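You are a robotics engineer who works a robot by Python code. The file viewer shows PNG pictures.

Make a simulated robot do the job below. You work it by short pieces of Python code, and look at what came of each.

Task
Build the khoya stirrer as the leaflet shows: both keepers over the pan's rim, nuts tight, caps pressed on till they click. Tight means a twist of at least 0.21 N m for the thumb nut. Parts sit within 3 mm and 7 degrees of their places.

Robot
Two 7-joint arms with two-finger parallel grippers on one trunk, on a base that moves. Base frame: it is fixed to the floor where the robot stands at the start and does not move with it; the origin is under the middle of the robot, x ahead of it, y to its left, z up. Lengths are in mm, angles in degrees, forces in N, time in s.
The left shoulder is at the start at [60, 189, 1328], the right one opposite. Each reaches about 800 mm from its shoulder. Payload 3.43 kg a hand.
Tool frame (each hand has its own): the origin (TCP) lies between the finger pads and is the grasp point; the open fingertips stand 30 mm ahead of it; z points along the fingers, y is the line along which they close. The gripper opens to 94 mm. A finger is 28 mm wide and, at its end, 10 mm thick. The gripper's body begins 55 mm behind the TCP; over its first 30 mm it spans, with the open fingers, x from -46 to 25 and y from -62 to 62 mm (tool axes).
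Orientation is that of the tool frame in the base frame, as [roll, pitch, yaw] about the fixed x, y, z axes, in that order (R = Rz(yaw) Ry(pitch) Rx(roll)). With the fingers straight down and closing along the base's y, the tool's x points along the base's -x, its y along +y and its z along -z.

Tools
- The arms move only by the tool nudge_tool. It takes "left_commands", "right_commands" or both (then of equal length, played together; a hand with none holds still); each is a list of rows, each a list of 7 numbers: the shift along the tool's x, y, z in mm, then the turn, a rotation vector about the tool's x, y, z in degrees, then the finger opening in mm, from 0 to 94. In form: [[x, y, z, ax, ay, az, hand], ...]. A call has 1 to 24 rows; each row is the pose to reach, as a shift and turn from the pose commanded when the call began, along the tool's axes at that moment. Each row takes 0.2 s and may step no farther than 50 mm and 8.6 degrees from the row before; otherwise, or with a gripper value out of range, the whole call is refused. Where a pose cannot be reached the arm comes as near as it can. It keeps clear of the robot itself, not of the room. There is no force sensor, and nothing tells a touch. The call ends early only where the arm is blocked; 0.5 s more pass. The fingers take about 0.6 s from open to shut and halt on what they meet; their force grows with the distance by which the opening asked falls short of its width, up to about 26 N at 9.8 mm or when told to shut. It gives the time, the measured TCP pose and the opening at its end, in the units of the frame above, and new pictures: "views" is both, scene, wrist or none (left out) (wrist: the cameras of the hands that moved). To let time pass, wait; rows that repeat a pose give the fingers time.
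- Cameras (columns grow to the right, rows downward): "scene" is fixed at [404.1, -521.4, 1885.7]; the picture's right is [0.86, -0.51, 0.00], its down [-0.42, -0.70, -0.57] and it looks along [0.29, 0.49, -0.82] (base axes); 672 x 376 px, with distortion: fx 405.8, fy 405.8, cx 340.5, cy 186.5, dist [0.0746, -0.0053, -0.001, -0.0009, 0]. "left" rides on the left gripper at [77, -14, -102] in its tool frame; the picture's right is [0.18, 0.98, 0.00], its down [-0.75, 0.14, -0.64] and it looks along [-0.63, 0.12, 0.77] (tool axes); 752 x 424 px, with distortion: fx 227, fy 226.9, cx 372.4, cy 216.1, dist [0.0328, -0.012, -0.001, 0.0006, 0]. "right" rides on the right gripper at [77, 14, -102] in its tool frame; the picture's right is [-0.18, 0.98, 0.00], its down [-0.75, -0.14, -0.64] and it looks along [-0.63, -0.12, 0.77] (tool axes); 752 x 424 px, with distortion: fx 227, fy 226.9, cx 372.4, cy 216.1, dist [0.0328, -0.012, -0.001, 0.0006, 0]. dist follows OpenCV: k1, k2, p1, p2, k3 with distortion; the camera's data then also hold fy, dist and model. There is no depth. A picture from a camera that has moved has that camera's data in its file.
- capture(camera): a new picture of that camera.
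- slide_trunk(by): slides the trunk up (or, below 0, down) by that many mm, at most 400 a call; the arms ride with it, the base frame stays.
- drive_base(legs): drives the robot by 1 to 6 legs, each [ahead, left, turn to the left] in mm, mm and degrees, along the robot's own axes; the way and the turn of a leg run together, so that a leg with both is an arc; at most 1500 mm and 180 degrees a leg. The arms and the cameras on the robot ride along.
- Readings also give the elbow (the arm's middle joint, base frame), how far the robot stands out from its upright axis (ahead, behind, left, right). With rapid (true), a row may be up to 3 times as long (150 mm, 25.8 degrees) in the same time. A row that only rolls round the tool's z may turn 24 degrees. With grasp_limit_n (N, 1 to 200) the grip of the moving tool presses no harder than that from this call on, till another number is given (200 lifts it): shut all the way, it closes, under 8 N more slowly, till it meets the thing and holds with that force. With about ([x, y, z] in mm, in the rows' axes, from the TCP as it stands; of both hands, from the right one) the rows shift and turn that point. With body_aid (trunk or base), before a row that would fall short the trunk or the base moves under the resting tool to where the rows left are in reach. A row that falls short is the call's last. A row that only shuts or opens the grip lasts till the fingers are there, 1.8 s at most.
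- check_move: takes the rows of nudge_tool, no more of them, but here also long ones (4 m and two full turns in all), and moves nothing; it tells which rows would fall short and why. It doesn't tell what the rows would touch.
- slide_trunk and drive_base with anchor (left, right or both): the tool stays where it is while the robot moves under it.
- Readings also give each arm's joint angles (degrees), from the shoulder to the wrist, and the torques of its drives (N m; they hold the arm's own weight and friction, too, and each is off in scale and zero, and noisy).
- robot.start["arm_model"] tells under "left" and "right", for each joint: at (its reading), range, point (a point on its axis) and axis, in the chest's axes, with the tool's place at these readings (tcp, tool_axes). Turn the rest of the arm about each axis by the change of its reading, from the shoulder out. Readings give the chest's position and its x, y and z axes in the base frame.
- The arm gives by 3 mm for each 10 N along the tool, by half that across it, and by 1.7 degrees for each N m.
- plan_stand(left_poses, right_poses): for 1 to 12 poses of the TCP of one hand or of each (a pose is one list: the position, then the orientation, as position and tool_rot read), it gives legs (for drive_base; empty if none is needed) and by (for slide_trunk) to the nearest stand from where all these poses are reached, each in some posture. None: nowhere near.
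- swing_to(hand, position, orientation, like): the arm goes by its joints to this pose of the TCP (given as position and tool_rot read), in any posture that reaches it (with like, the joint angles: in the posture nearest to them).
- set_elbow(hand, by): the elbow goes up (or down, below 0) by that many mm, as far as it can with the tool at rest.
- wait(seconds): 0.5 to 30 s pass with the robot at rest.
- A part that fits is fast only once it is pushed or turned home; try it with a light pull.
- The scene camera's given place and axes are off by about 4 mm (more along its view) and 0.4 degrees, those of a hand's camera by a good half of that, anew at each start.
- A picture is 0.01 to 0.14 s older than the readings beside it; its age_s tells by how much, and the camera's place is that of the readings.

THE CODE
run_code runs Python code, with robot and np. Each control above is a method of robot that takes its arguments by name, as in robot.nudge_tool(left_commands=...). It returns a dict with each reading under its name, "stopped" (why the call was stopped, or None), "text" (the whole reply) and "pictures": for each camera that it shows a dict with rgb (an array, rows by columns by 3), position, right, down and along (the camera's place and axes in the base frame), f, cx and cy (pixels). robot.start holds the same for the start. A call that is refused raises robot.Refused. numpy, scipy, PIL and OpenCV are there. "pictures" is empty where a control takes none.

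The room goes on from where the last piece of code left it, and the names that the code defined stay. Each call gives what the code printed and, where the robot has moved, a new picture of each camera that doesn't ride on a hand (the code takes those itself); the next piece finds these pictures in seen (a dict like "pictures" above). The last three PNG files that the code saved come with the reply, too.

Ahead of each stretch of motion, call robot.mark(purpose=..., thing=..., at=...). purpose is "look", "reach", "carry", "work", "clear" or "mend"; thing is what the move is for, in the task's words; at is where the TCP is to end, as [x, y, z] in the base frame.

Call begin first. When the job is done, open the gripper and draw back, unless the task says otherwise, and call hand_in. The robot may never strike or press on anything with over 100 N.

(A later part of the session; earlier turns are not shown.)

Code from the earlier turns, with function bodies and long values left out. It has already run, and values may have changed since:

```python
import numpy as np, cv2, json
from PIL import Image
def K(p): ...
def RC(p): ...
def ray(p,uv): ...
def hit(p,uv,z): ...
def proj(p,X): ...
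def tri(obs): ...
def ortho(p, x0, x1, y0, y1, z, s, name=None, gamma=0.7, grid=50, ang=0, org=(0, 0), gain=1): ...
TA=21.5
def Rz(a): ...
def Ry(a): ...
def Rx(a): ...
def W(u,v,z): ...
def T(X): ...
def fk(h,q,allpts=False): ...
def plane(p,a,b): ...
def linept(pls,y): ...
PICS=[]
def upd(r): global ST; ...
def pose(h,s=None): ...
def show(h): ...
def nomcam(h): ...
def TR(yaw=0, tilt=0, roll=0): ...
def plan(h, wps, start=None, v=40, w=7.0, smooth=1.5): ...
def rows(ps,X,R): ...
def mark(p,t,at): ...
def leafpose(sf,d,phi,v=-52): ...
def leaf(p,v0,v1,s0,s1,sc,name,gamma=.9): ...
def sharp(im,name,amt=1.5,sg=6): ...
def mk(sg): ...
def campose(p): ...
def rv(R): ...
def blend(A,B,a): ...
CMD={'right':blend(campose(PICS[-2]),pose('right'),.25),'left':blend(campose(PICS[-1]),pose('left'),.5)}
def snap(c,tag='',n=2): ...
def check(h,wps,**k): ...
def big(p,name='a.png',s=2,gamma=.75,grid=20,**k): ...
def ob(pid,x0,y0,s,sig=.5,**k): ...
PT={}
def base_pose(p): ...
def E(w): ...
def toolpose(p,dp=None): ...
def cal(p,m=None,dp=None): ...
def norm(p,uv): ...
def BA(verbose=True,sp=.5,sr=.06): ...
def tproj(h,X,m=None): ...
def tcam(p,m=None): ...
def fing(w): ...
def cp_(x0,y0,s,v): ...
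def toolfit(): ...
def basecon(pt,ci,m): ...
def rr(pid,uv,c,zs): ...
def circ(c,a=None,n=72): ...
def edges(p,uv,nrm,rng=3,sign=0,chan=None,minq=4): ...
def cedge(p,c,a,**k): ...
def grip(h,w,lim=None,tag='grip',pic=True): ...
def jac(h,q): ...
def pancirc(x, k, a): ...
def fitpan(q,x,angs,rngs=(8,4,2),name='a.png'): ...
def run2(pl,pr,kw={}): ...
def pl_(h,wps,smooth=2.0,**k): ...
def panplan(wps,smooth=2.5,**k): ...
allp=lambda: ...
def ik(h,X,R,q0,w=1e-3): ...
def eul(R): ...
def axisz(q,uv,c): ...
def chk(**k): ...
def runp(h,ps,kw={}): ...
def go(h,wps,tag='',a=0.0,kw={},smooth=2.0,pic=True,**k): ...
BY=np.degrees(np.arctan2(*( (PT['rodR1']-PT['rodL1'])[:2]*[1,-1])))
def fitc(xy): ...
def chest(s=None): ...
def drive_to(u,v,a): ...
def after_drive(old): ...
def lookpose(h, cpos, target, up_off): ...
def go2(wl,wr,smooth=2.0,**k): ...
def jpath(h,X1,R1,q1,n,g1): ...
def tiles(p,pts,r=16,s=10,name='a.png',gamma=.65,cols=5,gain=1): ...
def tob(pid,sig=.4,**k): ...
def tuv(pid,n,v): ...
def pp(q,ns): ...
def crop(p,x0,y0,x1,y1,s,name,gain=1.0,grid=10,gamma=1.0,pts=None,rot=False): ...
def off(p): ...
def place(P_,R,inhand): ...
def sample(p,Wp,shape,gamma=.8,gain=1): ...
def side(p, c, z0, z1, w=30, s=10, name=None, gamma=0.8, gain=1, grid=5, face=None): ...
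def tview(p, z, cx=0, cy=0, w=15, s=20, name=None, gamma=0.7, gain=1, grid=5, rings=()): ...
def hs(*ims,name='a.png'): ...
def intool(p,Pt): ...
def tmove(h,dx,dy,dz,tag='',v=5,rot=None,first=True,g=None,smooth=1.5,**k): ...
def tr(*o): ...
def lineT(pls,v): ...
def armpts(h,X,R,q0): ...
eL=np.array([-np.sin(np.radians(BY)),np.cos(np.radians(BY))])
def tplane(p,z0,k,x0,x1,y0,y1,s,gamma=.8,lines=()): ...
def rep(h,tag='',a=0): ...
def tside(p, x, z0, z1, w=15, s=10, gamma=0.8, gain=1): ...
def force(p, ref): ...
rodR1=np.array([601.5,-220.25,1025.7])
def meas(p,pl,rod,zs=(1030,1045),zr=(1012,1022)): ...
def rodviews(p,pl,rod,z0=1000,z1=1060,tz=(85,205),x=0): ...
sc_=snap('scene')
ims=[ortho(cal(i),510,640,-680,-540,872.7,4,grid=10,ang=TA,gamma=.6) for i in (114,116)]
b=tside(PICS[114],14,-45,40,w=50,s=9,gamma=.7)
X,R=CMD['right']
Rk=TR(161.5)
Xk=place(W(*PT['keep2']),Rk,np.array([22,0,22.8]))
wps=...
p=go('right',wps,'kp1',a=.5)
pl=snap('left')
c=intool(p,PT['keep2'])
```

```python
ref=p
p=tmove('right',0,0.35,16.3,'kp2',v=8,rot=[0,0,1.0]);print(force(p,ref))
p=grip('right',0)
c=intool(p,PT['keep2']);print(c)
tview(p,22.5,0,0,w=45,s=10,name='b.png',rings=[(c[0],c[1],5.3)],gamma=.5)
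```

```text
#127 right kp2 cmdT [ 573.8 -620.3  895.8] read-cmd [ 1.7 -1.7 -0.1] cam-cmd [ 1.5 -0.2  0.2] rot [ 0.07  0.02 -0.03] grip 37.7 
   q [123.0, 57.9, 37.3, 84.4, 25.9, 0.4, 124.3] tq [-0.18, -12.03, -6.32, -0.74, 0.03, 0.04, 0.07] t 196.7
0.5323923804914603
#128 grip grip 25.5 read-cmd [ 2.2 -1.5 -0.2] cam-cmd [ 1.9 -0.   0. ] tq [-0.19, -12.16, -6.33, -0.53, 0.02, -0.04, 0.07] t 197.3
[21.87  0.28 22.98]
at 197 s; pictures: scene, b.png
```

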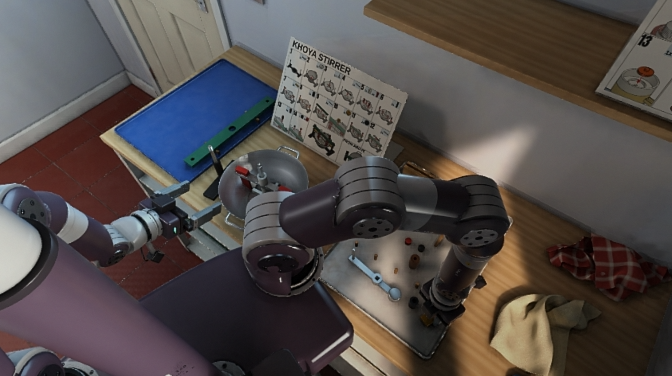

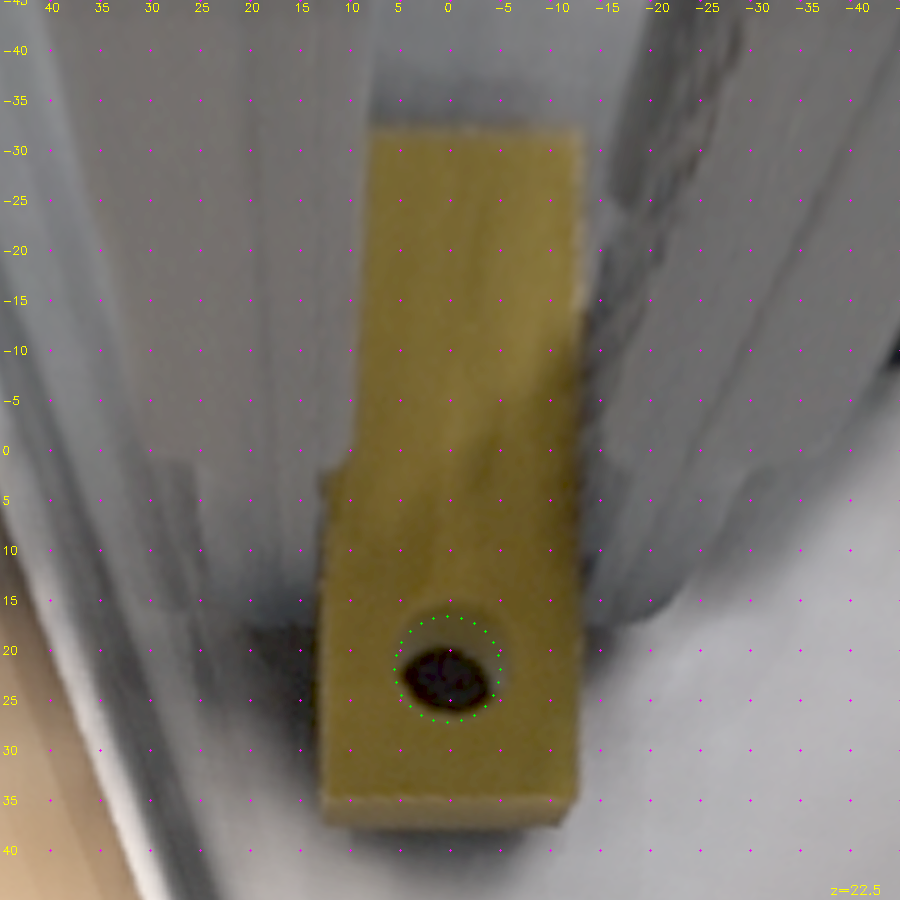

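```python
X,R=CMD['right']
RL=TR(BY-90);RR=TR(BY+90)
rodL=np.array([543.2,104.4,1026.7]);rodR=np.array([601.5,-220.25,1026.7])
ih=np.array([20.7,-0.15,32.5])
Xh=place(W(*rodL)+[0,0,5],RL,ih)
mark('carry','keeper',Xh-[0,0,74])
wps=[(X+[0,0,70],R,0),(W(585,-480,1060),TR(-165),0),(W(590,-250,1110),TR(-115),0),(W(560,0,1110),RL,0),(Xh+[0,0,22],RL,0,25),(Xh,RL,0,8)]
p=go('right',wps,'kp3',a=.5); pl=snap('left')
def holeviews(p,pl,rod,zt,cx,zr=None):
    c=intool(p,rod);print('rod in tool',c.round(2))
    a=side(cal(pl),rod,1000,1060,w=25,s=10,face=BY+90)
    b=tview(p,c[2] if zr is None else zr,cx,0,w=15,s=20,rings=[(c[0],c[1],4.75)],gamma=.7)
    hs(a,b,name='a.png')
    b=tside(p,cx,c[2]-10,c[2]+110,w=20,s=10,gamma=.6);b=np.array(Image.fromarray(b).resize((400,600),Image.LANCZOS))
    hs(b,tview(p,zt,cx,0,w=15,s=20,gamma=.7),name='b.png')
holeviews(p,pl,rodL,22.5,20)
```

```text
#129 right kp3 cmdT [ 547.    84.  1064.2] read-cmd [-0.6 -1.8 -0.9] cam-cmd [-0.1 -0.8 -0.2] rot [-0.05 -0.29 -0.14] grip 25.5 
   q [5.5, 68.9, -15.7, 88.5, -0.5, 38.2, 148.5] tq [-0.23, -15.57, -9.38, -3.93, 0.03, 0.09, 0.03] t 204.8
rod in tool [21.81  0.13 37.  ]
at 205 s; pictures: scene, a.png, b.png
```

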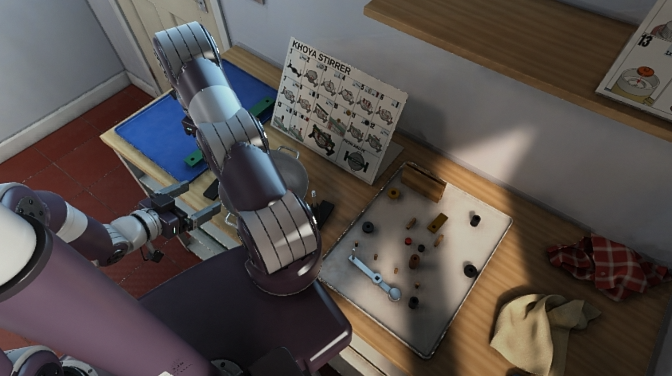

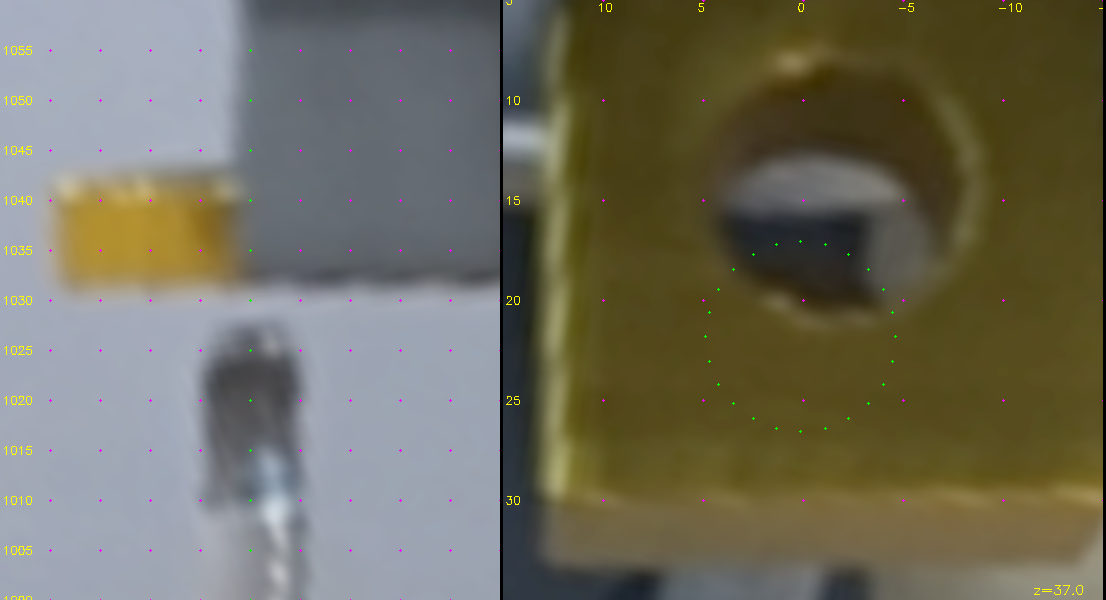

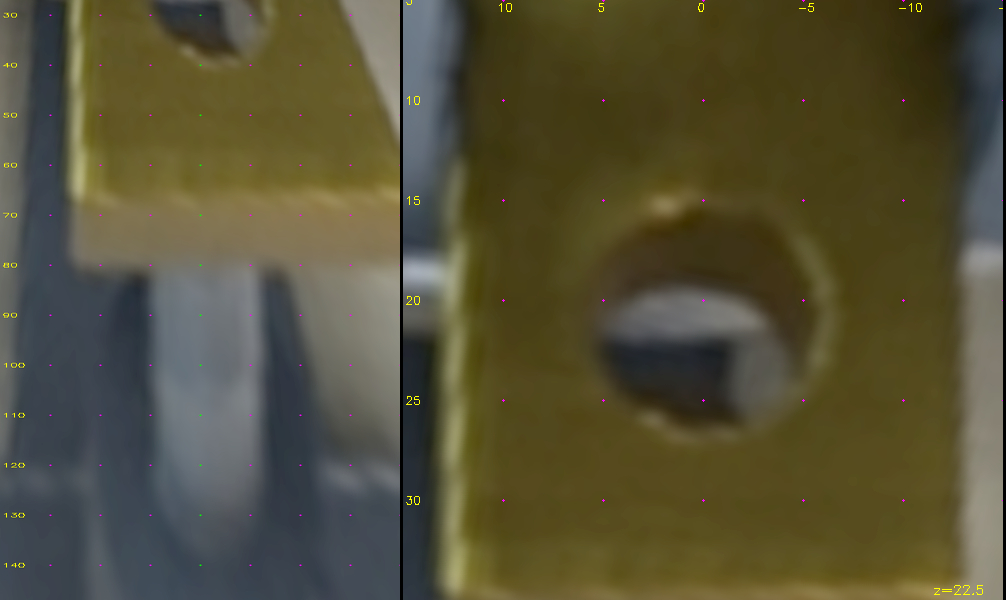

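```python
ref=p
p=tmove('right',0.3,-0.5,10,'kp4',v=4); pl=snap('left');print(force(p,ref))
holeviews(p,pl,rodL,21.5,20)
```

```text
#131 right kp4 cmdT [ 546.2   83.3 1053.8] read-cmd [ 1.6  0.  -1.5] cam-cmd [ 0.5  0.2 -0.4] rot [-0.2  -0.29 -0.15] grip 25.5 
   q [5.5, 70.3, -15.3, 87.3, -0.6, 37.5, 148.6] tq [-0.02, -16.17, -9.51, -4.02, 0.06, -0.11, 0.01] t 206.3
-0.8992306472348883
rod in tool [21.42  0.01 26.48]
at 206 s; pictures: scene, a.png, b.png
```

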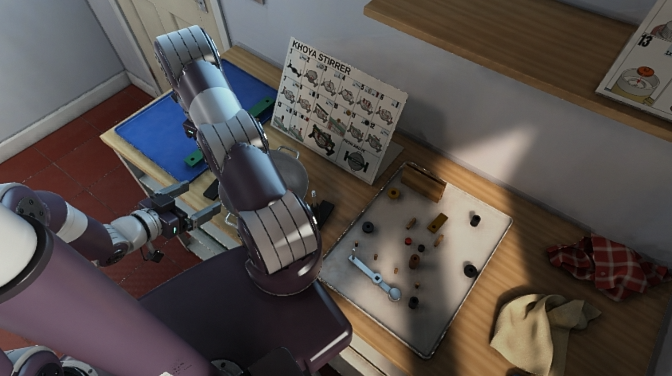

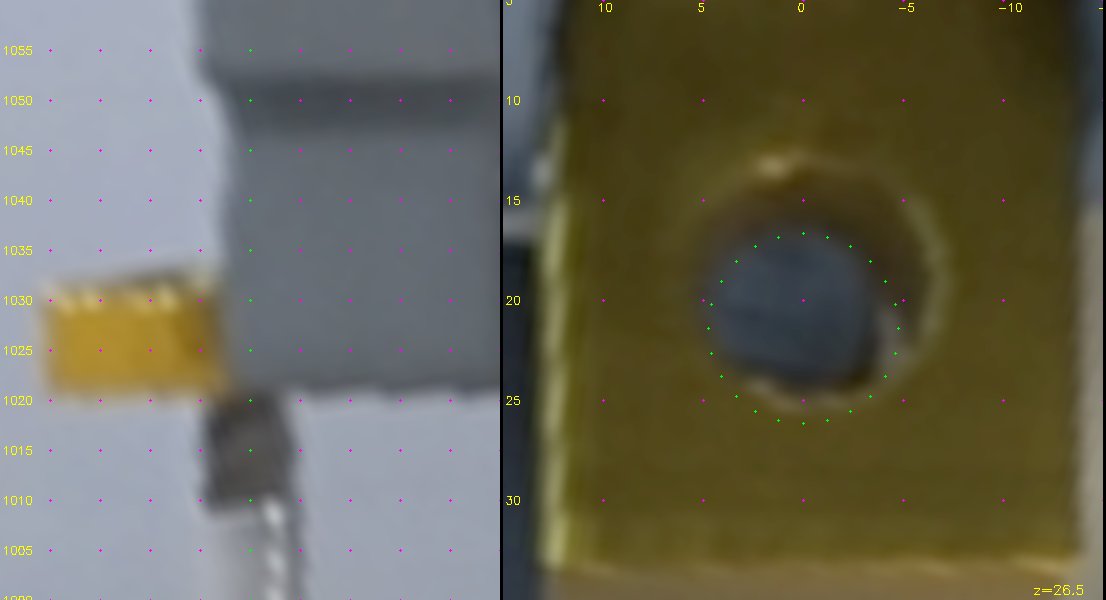

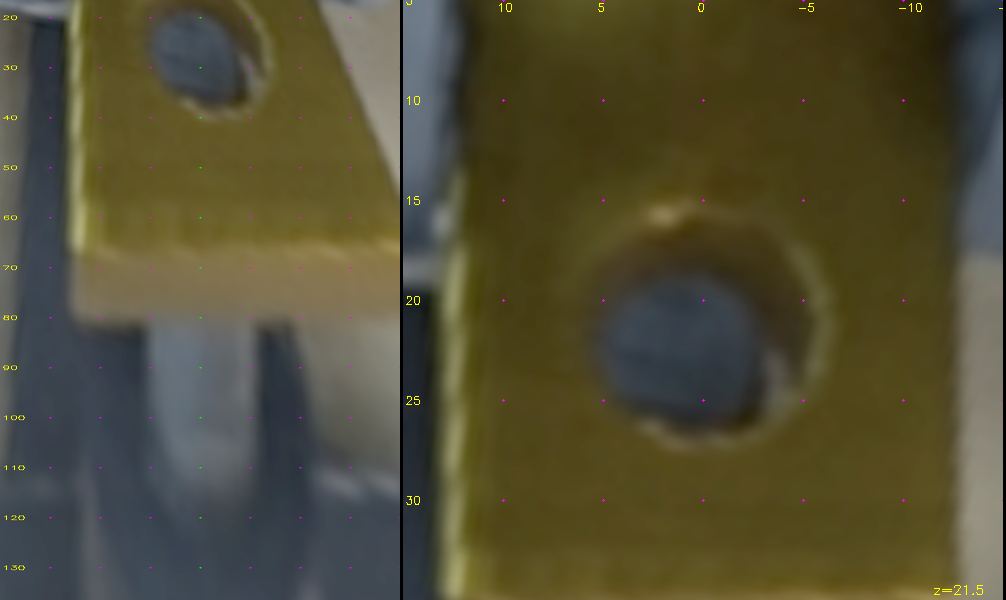

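```python
p=tmove('right',-0.6,0.4,63.7,'kp5',v=14); pl=snap('left');print(force(p,ref))
side(cal(pl),rodL-30*np.append(eL[:2],0),930,1010,w=60,s=7,face=BY+90,name='a.png')
ortho(cal(p),480,620,0,140,967,6,name='b.png',grid=10,ang=TA)
```

```text
#133 right kp5 cmdT [546.7  82.8 990.1] read-cmd [0.9 0.7 0.2] cam-cmd [1.  0.1 0.6] rot [-0.12 -0.27 -0.15] grip 25.5 
   q [5.6, 78.1, -12.8, 81.5, -0.6, 33.1, 148.6] tq [-0.47, -15.92, -9.2, -3.81, 0.04, 0.02, 0.09] t 208.1
-0.23436223664368855
at 208 s; pictures: scene, a.png, b.png
```

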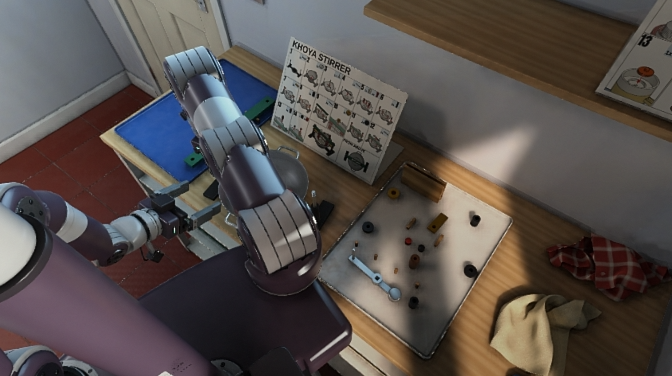

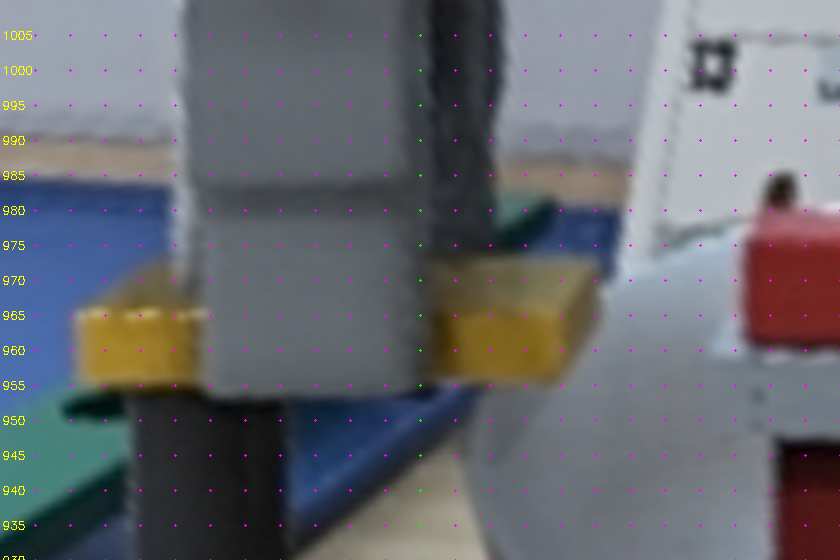

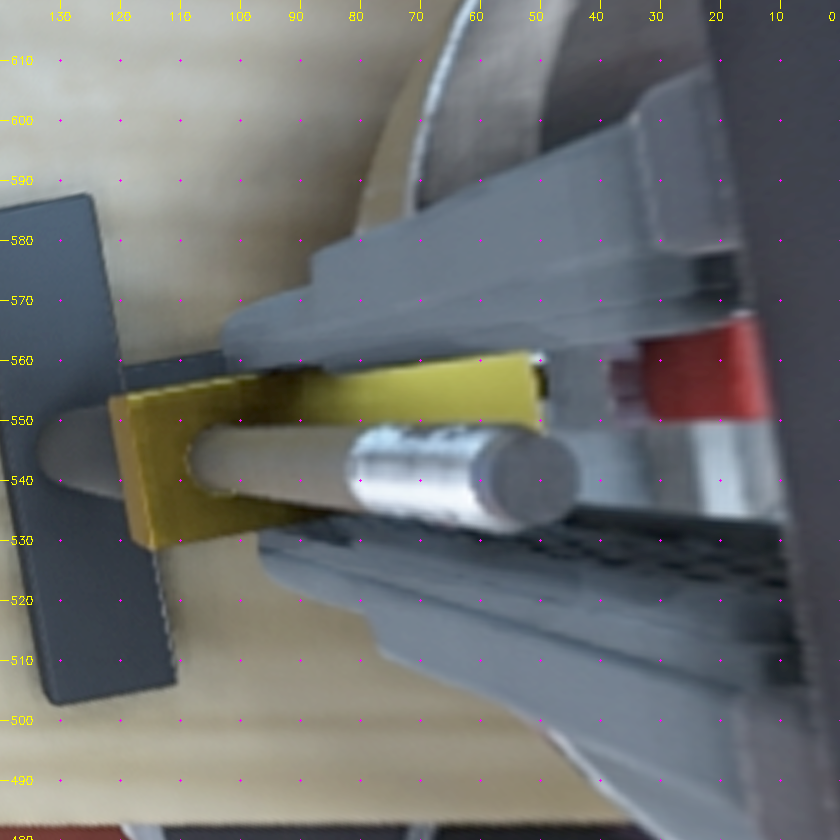

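```python
X,R=CMD['right']
go('right',[(X-[0,0,1.8],R,0,2)],pic=False)
X,R=CMD['right']
mark('clear','keeper',X+[0,0,85])
p=grip('right',38);pl=snap('left')
ortho(cal(p),480,620,0,140,967,5,name='a.png',grid=10,ang=TA)
Rk=TR(-5.3)
Xk=place(W(*PT['keep1']),Rk,np.array([21.5,0,22.8]));print(T(Xk))
mark('reach','keeper',Xk)
wps=[(X+[0,0,80],R,38),(W(570,0,1105),TR(-72),38),(W(680,-250,1090),TR(-35),38),(W(790,-450,1010),Rk,38),(Xk+[0,0,55],Rk,38),(Xk+[0,0,17],Rk,38,14)]
p=go('right',wps,'kp6',a=.5); pl=snap('left')
c=intool(p,PT['keep1']);print(c)
tview(p,c[2]-1,0,0,w=45,s=10,name='b.png',rings=[(c[0],c[1],5.3)],gamma=.6)
side(cal(pl),rodL-30*np.append(eL[:2],0),930,1010,w=60,s=7,face=BY+90,name='c.png')
```

```text
#135 grip grip 38.4 read-cmd [0.1 0.2 0.4] cam-cmd [0.6 1.2 1.8] tq [-0.12, -15.32, -8.82, -3.36, 0.01, 0.07, 0.05] t 209.6
[ 814.41 -498.44  895.51]
#137 right kp6 cmdT [ 814.4 -498.4  912.5] read-cmd [2.  1.5 0.7] cam-cmd [1.8 1.8 1.7] rot [ 0.09 -0.22  0.  ] grip 38.4 
   q [88.9, 83.6, -4.2, 75.2, 0.5, 25.2, -10.4] tq [-0.33, -15.17, -8.26, -2.6, 0.05, 0.11, 0.06] t 215.4
[23.2  -1.76 40.96]
at 215 s; pictures: scene, a.png, b.png, c.png
```

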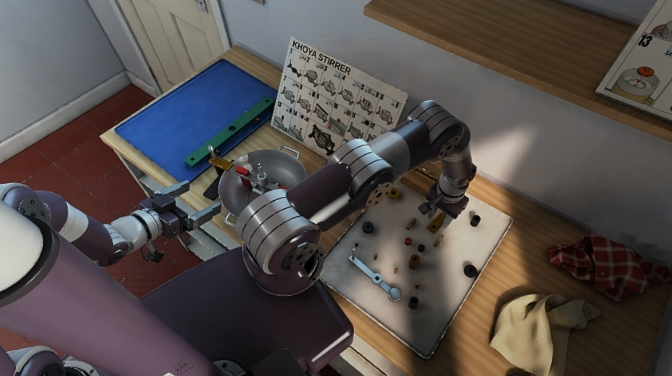

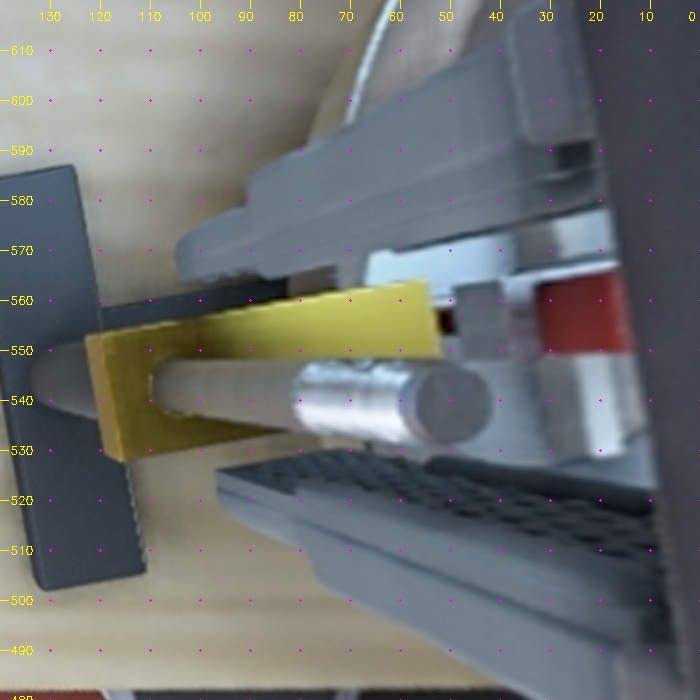

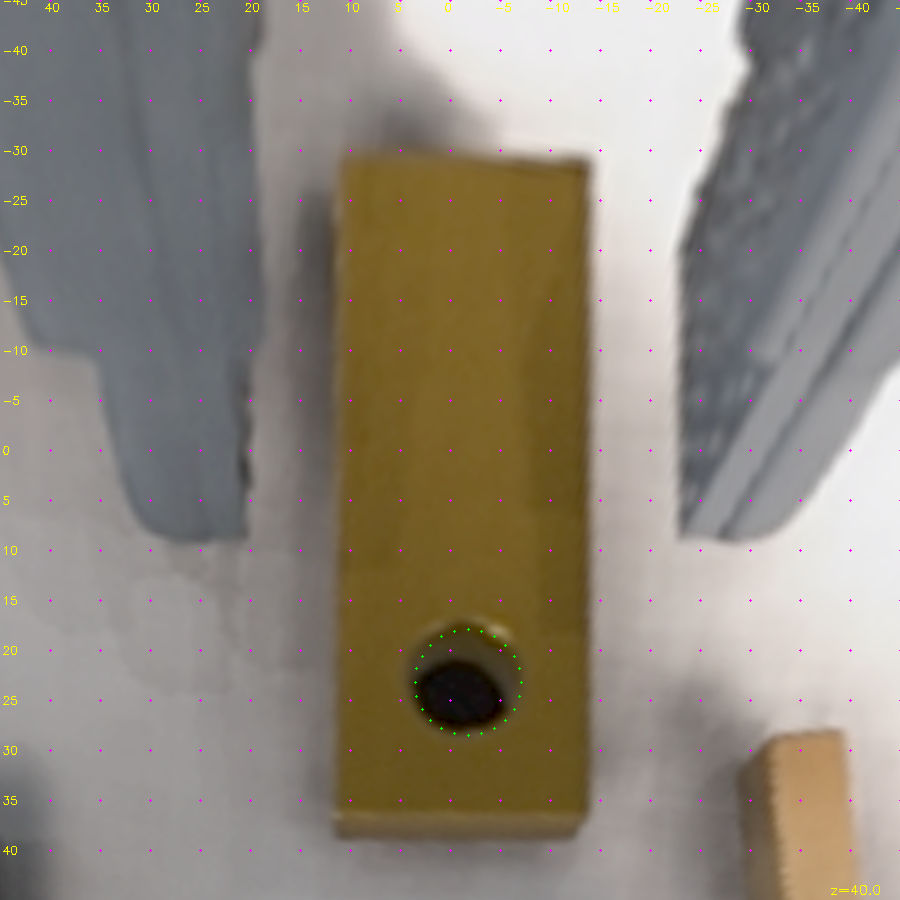

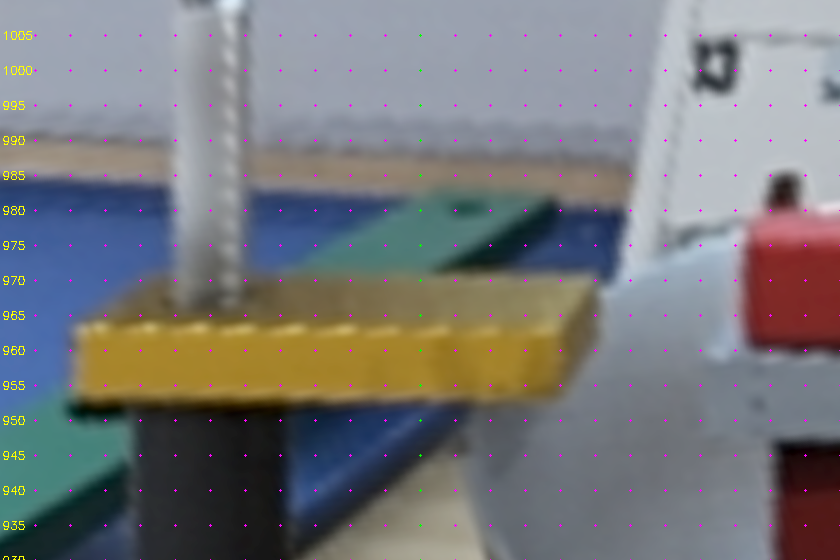

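```python
ref=p
p=tmove('right',1.0,-1.3,18.2,'kp7',v=8);print(force(p,ref))
p=grip('right',0)
c=intool(p,PT['keep1']);print(c)
tview(p,22.5,0,0,w=45,s=10,name='b.png',rings=[(c[0],c[1],5.3)],gamma=.6)
```

```text
#139 right kp7 cmdT [ 814.8 -498.3  895.4] read-cmd [-1.9 -1.2 -0.3] cam-cmd [-1.4 -1.6  0.1] rot [ 0.17 -0.15 -0.13] grip 38.4 
   q [89.2, 86.6, -4.0, 72.4, 0.5, 24.9, -10.8] tq [0.01, -15.7, -7.97, -2.37, 0.01, 0.01, 0.06] t 216.5
-0.3740730056192487
#140 grip grip 25.5 read-cmd [-1.7 -1.9 -0.4] cam-cmd [-1.1 -2.2  0.2] tq [0.04, -15.63, -7.85, -2.47, 0.05, 0.0, 0.03] t 217.1
[21.19  1.26 22.58]
at 217 s; pictures: scene, b.png
```

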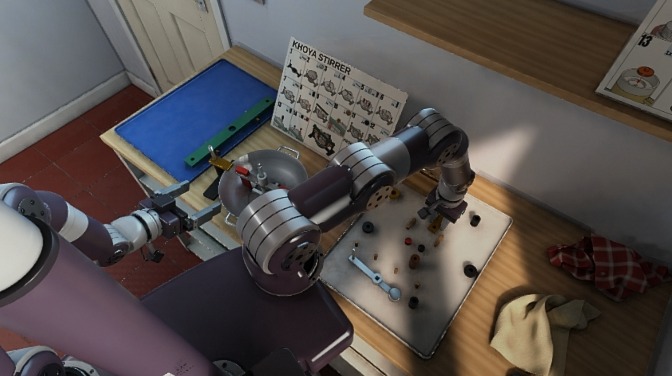

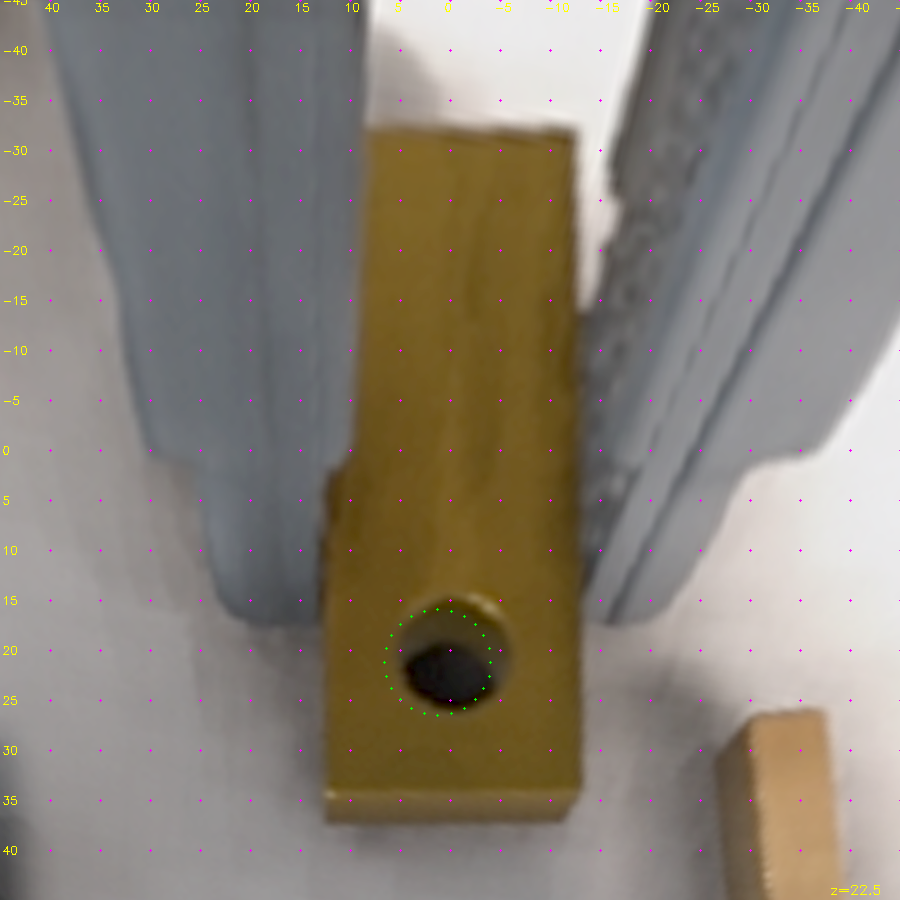

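```python
X,R=CMD['right']
ih=np.array([20.5,-0.35,32.5])
Xh=place(W(*rodR)+[0,0,5],RR,ih)
mark('carry','keeper',Xh-[0,0,75])
wps=[(X+[0,0,70],R,0),(W(730,-400,1050),TR(35),0),(W(630,-260,1092),TR(92),0),(Xh+[0,0,22],RR,0,20),(Xh,RR,0,8)]
p=go('right',wps,'kp8',a=.5); pl=snap('left')
holeviews(p,pl,rodR,22.5,20)
```

```text
#141 right kp8 cmdT [ 597.6 -200.1 1064.2] read-cmd [-0.7 -0.8 -2.4] cam-cmd [ 0.   0.1 -3.3] rot [ 0.21 -0.18 -0.32] grip 25.4 
   q [37.3, 38.9, 10.8, 127.9, -0.4, 2.1, -63.0] tq [0.1, -10.4, -5.95, -1.04, -0.02, 0.02, 0.09] t 222.9
rod in tool [20.33 -0.59 34.74]
at 223 s; pictures: scene, a.png, b.png
```

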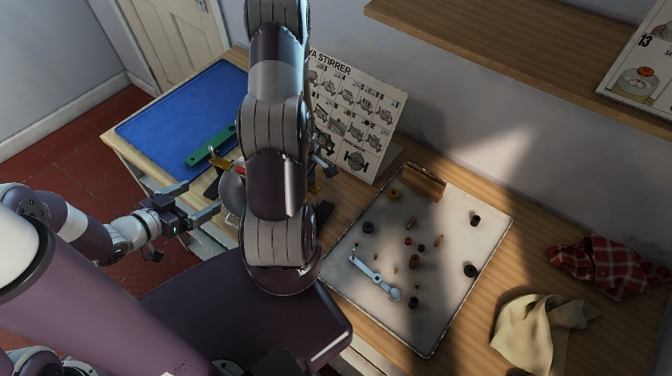

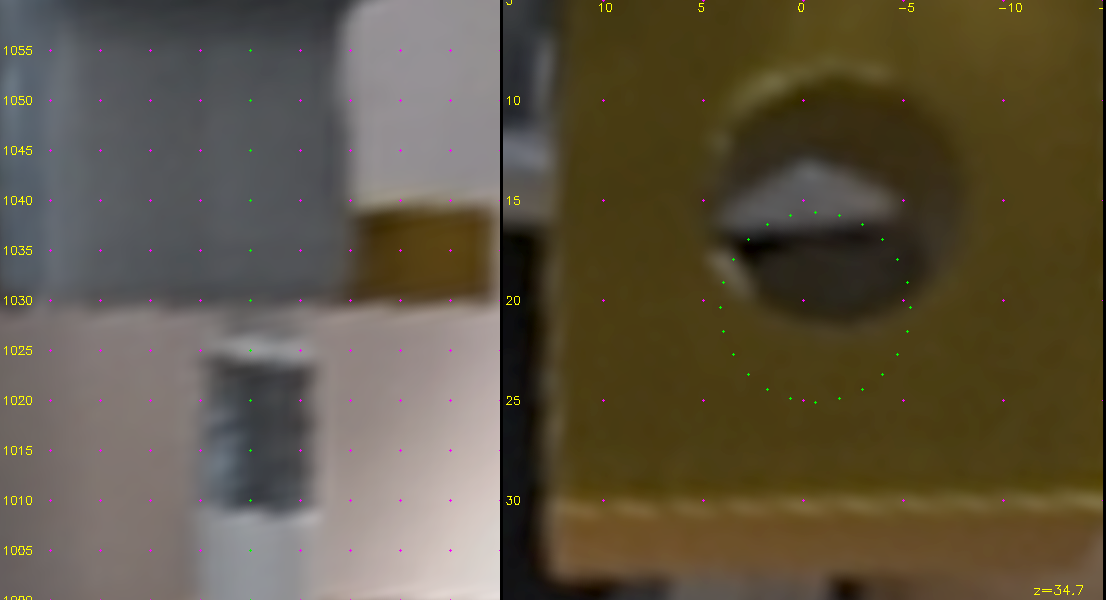

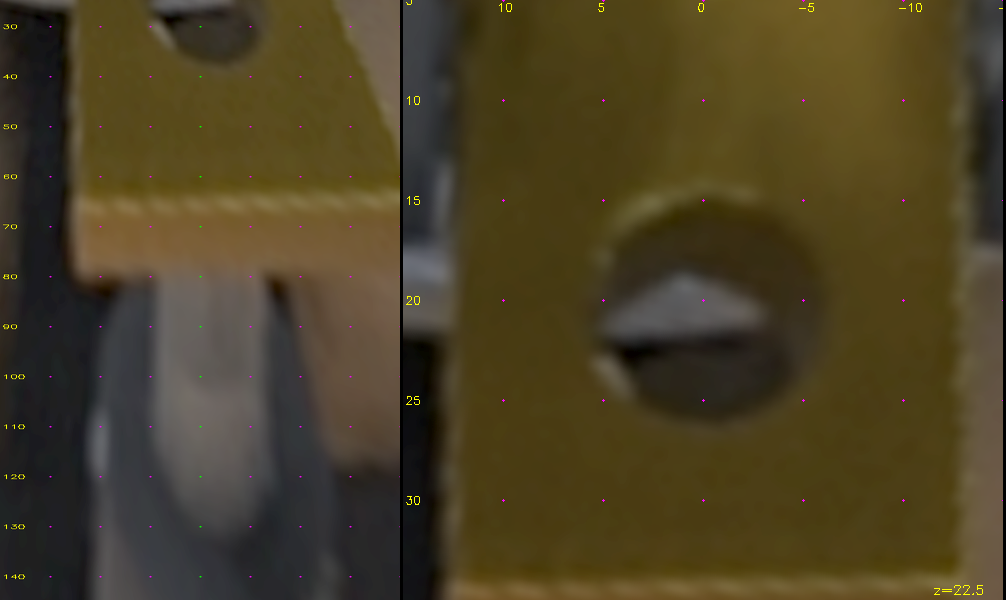

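```python
ref=p
p=tmove('right',0.0,-0.8,9,'kp9',v=4); pl=snap('left');print(force(p,ref))
holeviews(p,pl,rodR,22.5,20)
```

```text
#143 right kp9 cmdT [ 598.2 -200.2 1052.8] read-cmd [ 0.1 -0.7  1.3] cam-cmd [0.7 0.8 0.7] rot [ 0.27 -0.08 -0.32] grip 25.4 
   q [37.4, 40.3, 11.2, 126.8, -0.5, 1.5, -63.0] tq [-0.58, -10.67, -6.64, -1.3, -0.05, -0.07, -0.01] t 224.2
-1.7969189609383431
rod in tool [20.39  0.54 26.72]
at 224 s; pictures: scene, a.png, b.png
```

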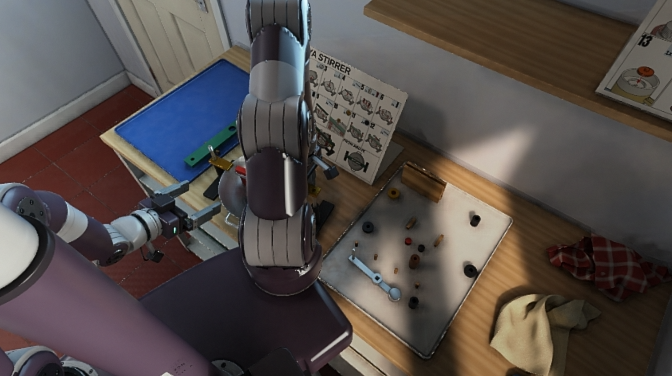

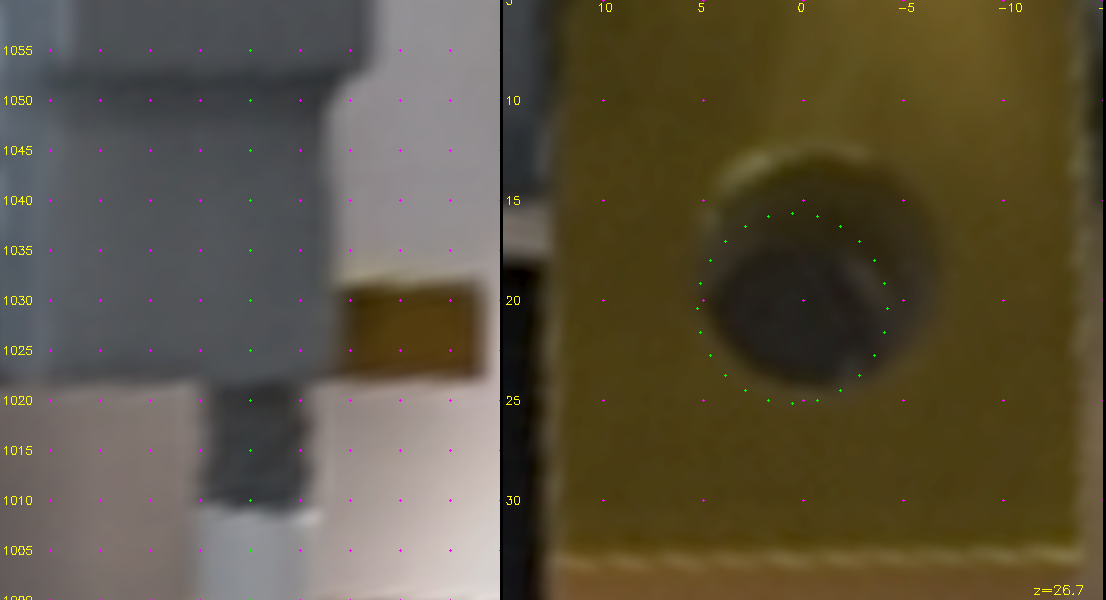

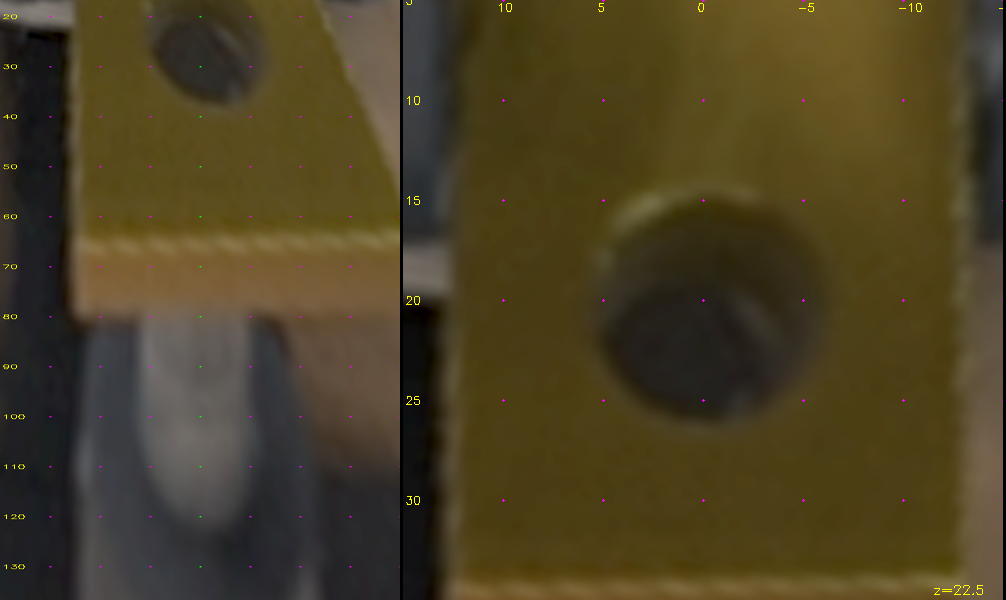

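```python
p=tmove('right',0.2,0.6,66,'kp10',v=14); pl=snap('left');print(force(p,ref))
side(cal(pl),rodR+20*np.append(eL[:2],0),930,1010,w=60,s=7,face=BY+90,name='a.png')
ortho(cal(p),520,660,-260,-120,967,5,name='b.png',grid=10,ang=TA)
```

```text
#145 right kp10 cmdT [ 597.7 -200.6  986.8] read-cmd [-1.3  0.5  1.2] cam-cmd [-1.1  2.1  0.7] rot [0.31 0.01 0.05] grip 25.4 
   q [37.3, 51.4, 15.2, 119.2, 0.0, -6.0, -63.9] tq [-0.1, -12.05, -6.0, 0.14, 0.1, 0.02, 0.01] t 225.9
-4.262332913563186
at 226 s; pictures: scene, a.png, b.png
```

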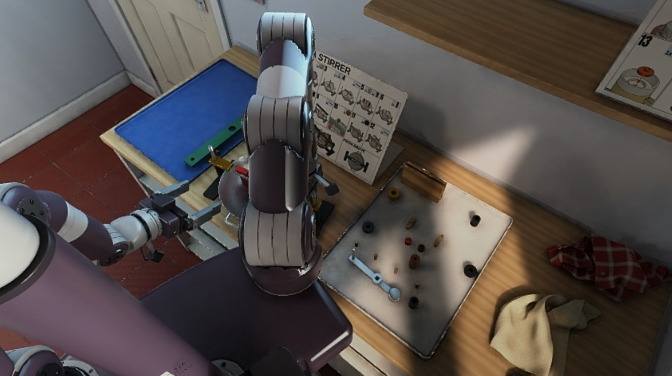

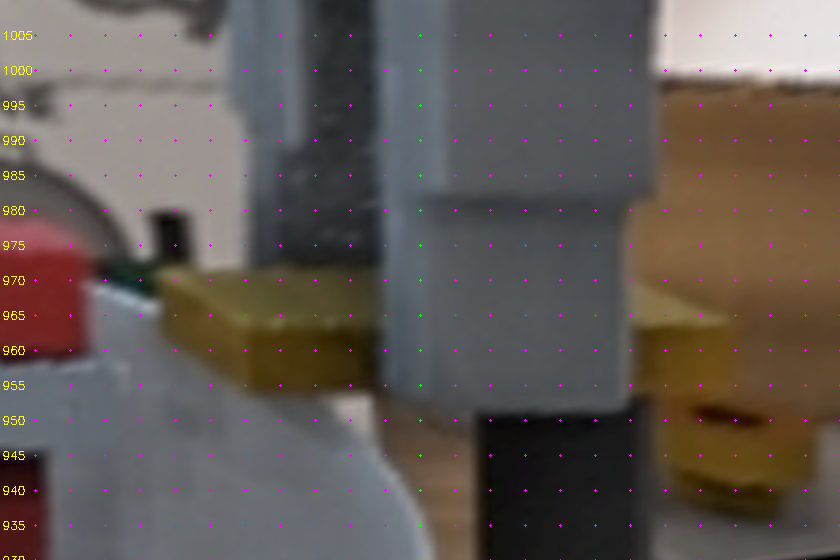

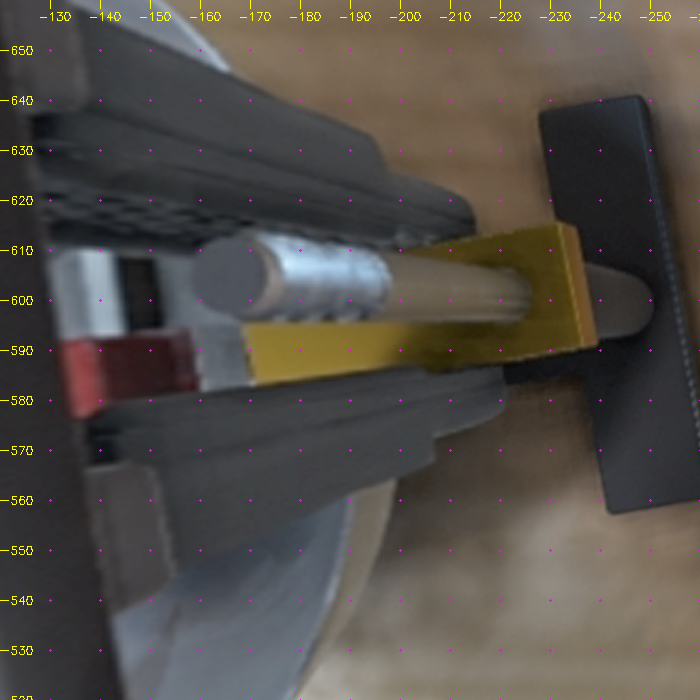

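```python
X,R=CMD['right']
mark('clear','keeper',X+[0,0,85])
p=grip('right',38)
ortho(cal(p),520,660,-260,-120,967,5,name='a.png',grid=10,ang=TA)
Rk=TR(70)
Xk=W(*PT['short2'])+[0,0,10]
mark('reach','short spacer',Xk)
wps=[(X+[0,0,82],R,38),(W(590,-300,1075),TR(92),38),(W(572,-500,1000),Rk,38),(Xk+[0,0,55],Rk,38),(Xk+[0,0,28],Rk,38,12)]
p=go('right',wps,'sh1',a=.5); pl=snap('left')
c=intool(p,PT['short2']);print(c)
tview(p,c[2],0,0,w=30,s=12,name='b.png',rings=[(c[0],c[1],5.3),(c[0],c[1],10.5)],gamma=.5)
side(cal(pl),rodR+20*np.append(eL[:2],0),930,1010,w=60,s=7,face=BY+90,name='c.png')
```

```text
#147 grip grip 38.4 read-cmd [-1.4  0.8  1.3] cam-cmd [-1.1  2.4  0.8] tq [0.36, -10.73, -5.57, -0.45, -0.02, 0.05, 0.09] t 226.5
#148 right sh1 cmdT [ 567.8 -565.8  931.1] read-cmd [-1.3 -0.3  0.3] cam-cmd [0.7 0.1 0.9] rot [ 0.1  -0.09 -0.19] grip 38.4 
   q [116.7, 57.9, 23.8, 109.0, -0.8, -10.6, -112.1] tq [-0.32, -11.59, -5.48, 0.37, 0.05, 0.07, 0.01] t 230.9
[-0.01 -0.08 38.58]
at 231 s; pictures: scene, a.png, b.png, c.png
```

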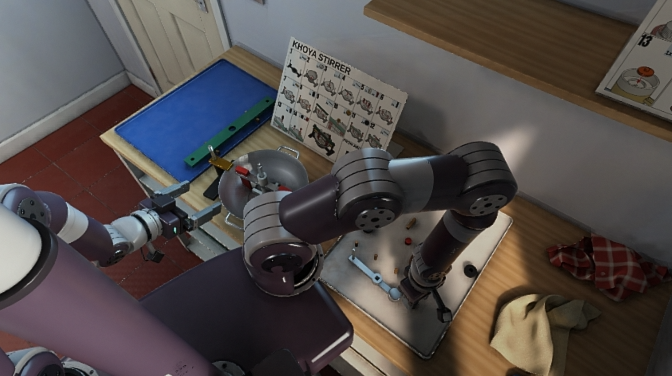

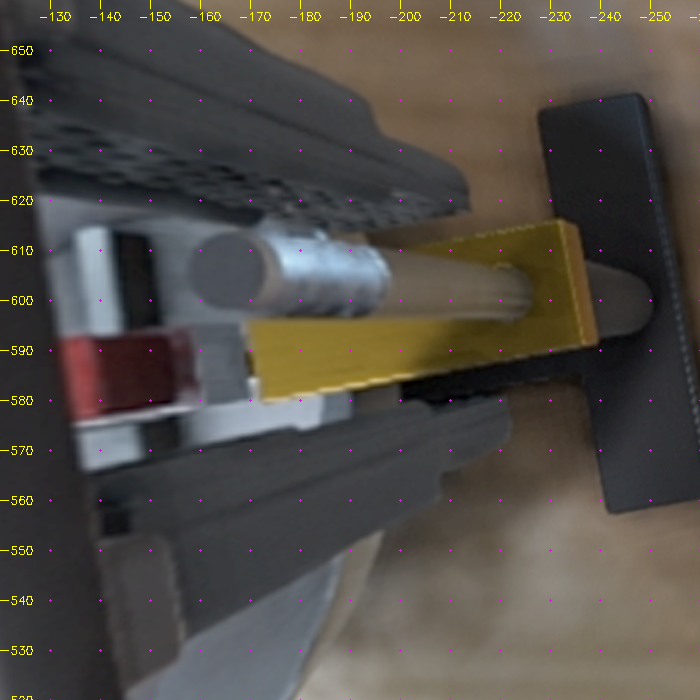

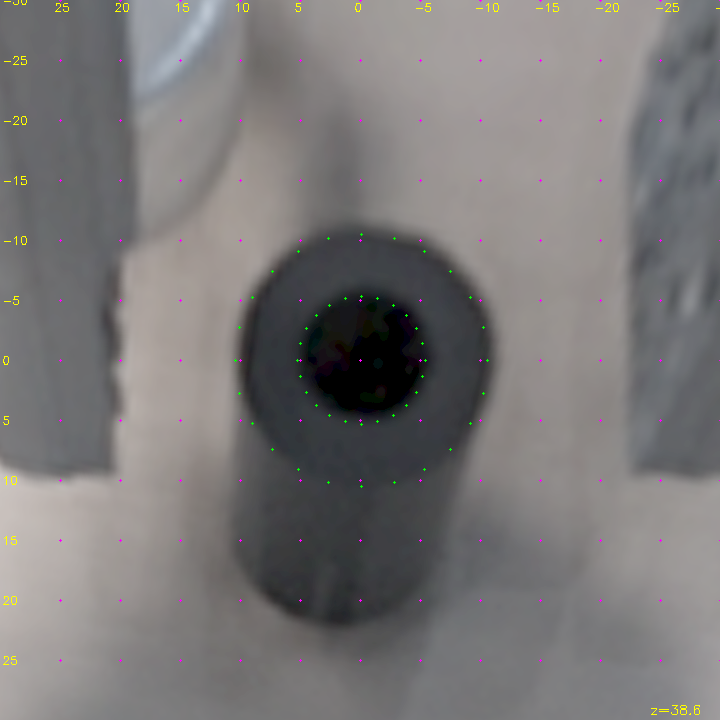

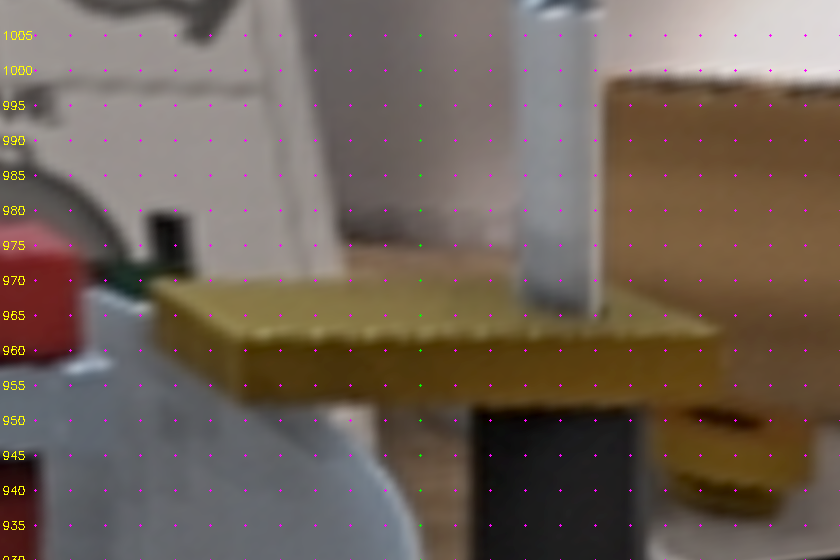

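```python
p=tmove('right',-0.4,-0.3,27,'sh2',v=10)
p=grip('right',0)
a=tview(p,11.6,0,0,w=15,s=16,rings=[(0,0,10.5),(0,0,5.3)],gamma=.5)
b=tview(p,41.6,0,0,w=15,s=16,rings=[(0,0,10.5)],gamma=.5)
hs(a,b,name='a.png')
```

```text
#150 right sh2 cmdT [ 568.2 -565.6  904.6] read-cmd [-1.3  0.8 -0.3] cam-cmd [-0.1  1.5 -0.4] rot [ 0.28 -0.07 -0.18] grip 38.4 
   q [116.6, 62.8, 24.4, 104.6, -0.8, -11.7, -112.0] tq [-0.36, -11.9, -5.43, 0.33, 0.1, 0.02, -0.01] t 232.2
#151 grip grip 20.2 read-cmd [-0.9  1.2 -0.2] cam-cmd [ 0.3  1.9 -0.2] tq [-0.02, -11.51, -5.24, 0.33, 0.0, 0.02, 0.09] t 232.8
at 233 s; pictures: scene, a.png
```

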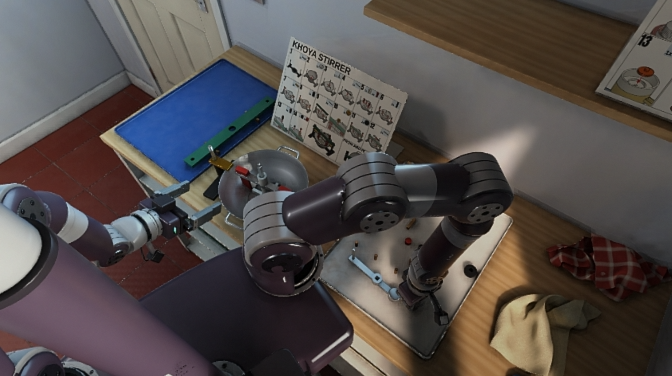

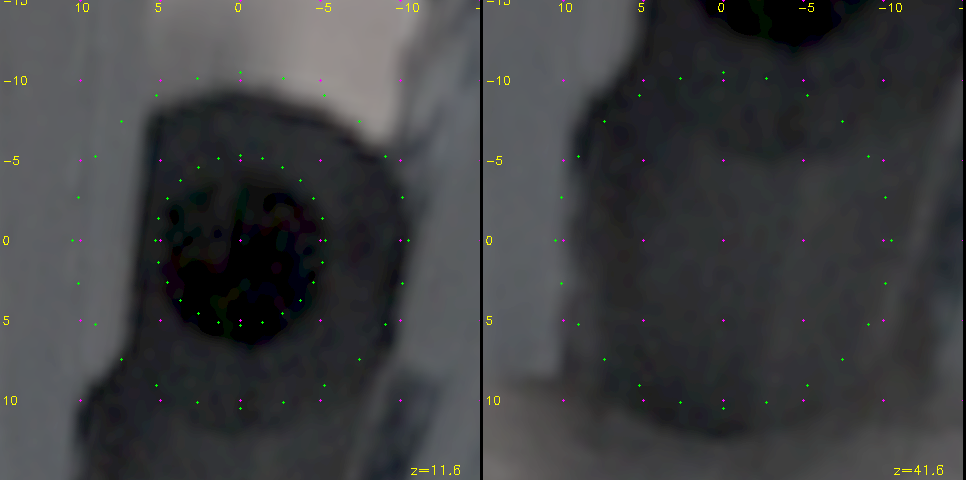

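```python
X,R=CMD['right']
ih=np.array([1.3,-0.1,41.6])
Xh=place(W(*rodR)+[0,0,5],RR,ih)
mark('carry','short spacer',Xh-[0,0,64])
wps=[(X+[0,0,75],R,0),(W(585,-400,1070),TR(85),0),(W(599,-255,1098),RR,0),(Xh+[0,0,20],RR,0,20),(Xh,RR,0,8)]
p=go('right',wps,'sh3',a=.5); pl=snap('left')
rodviews(p,pl,rodR,tz=(20,140))
```

```text
#152 right sh3 cmdT [ 601.2 -219.  1073.3] read-cmd [ 0.3 -0.2 -0.1] cam-cmd [0.  0.9 0.9] rot [ 0.15 -0.   -0.27] grip 20.2 
   q [40.9, 30.8, 18.6, 125.4, 1.4, 5.0, -68.6] tq [-0.77, -9.26, -6.31, -1.29, -0.04, 0.05, 0.06] t 237.4
rod in tool [ 1.85  0.12 47.06]
at 237 s; pictures: scene, a.png
```

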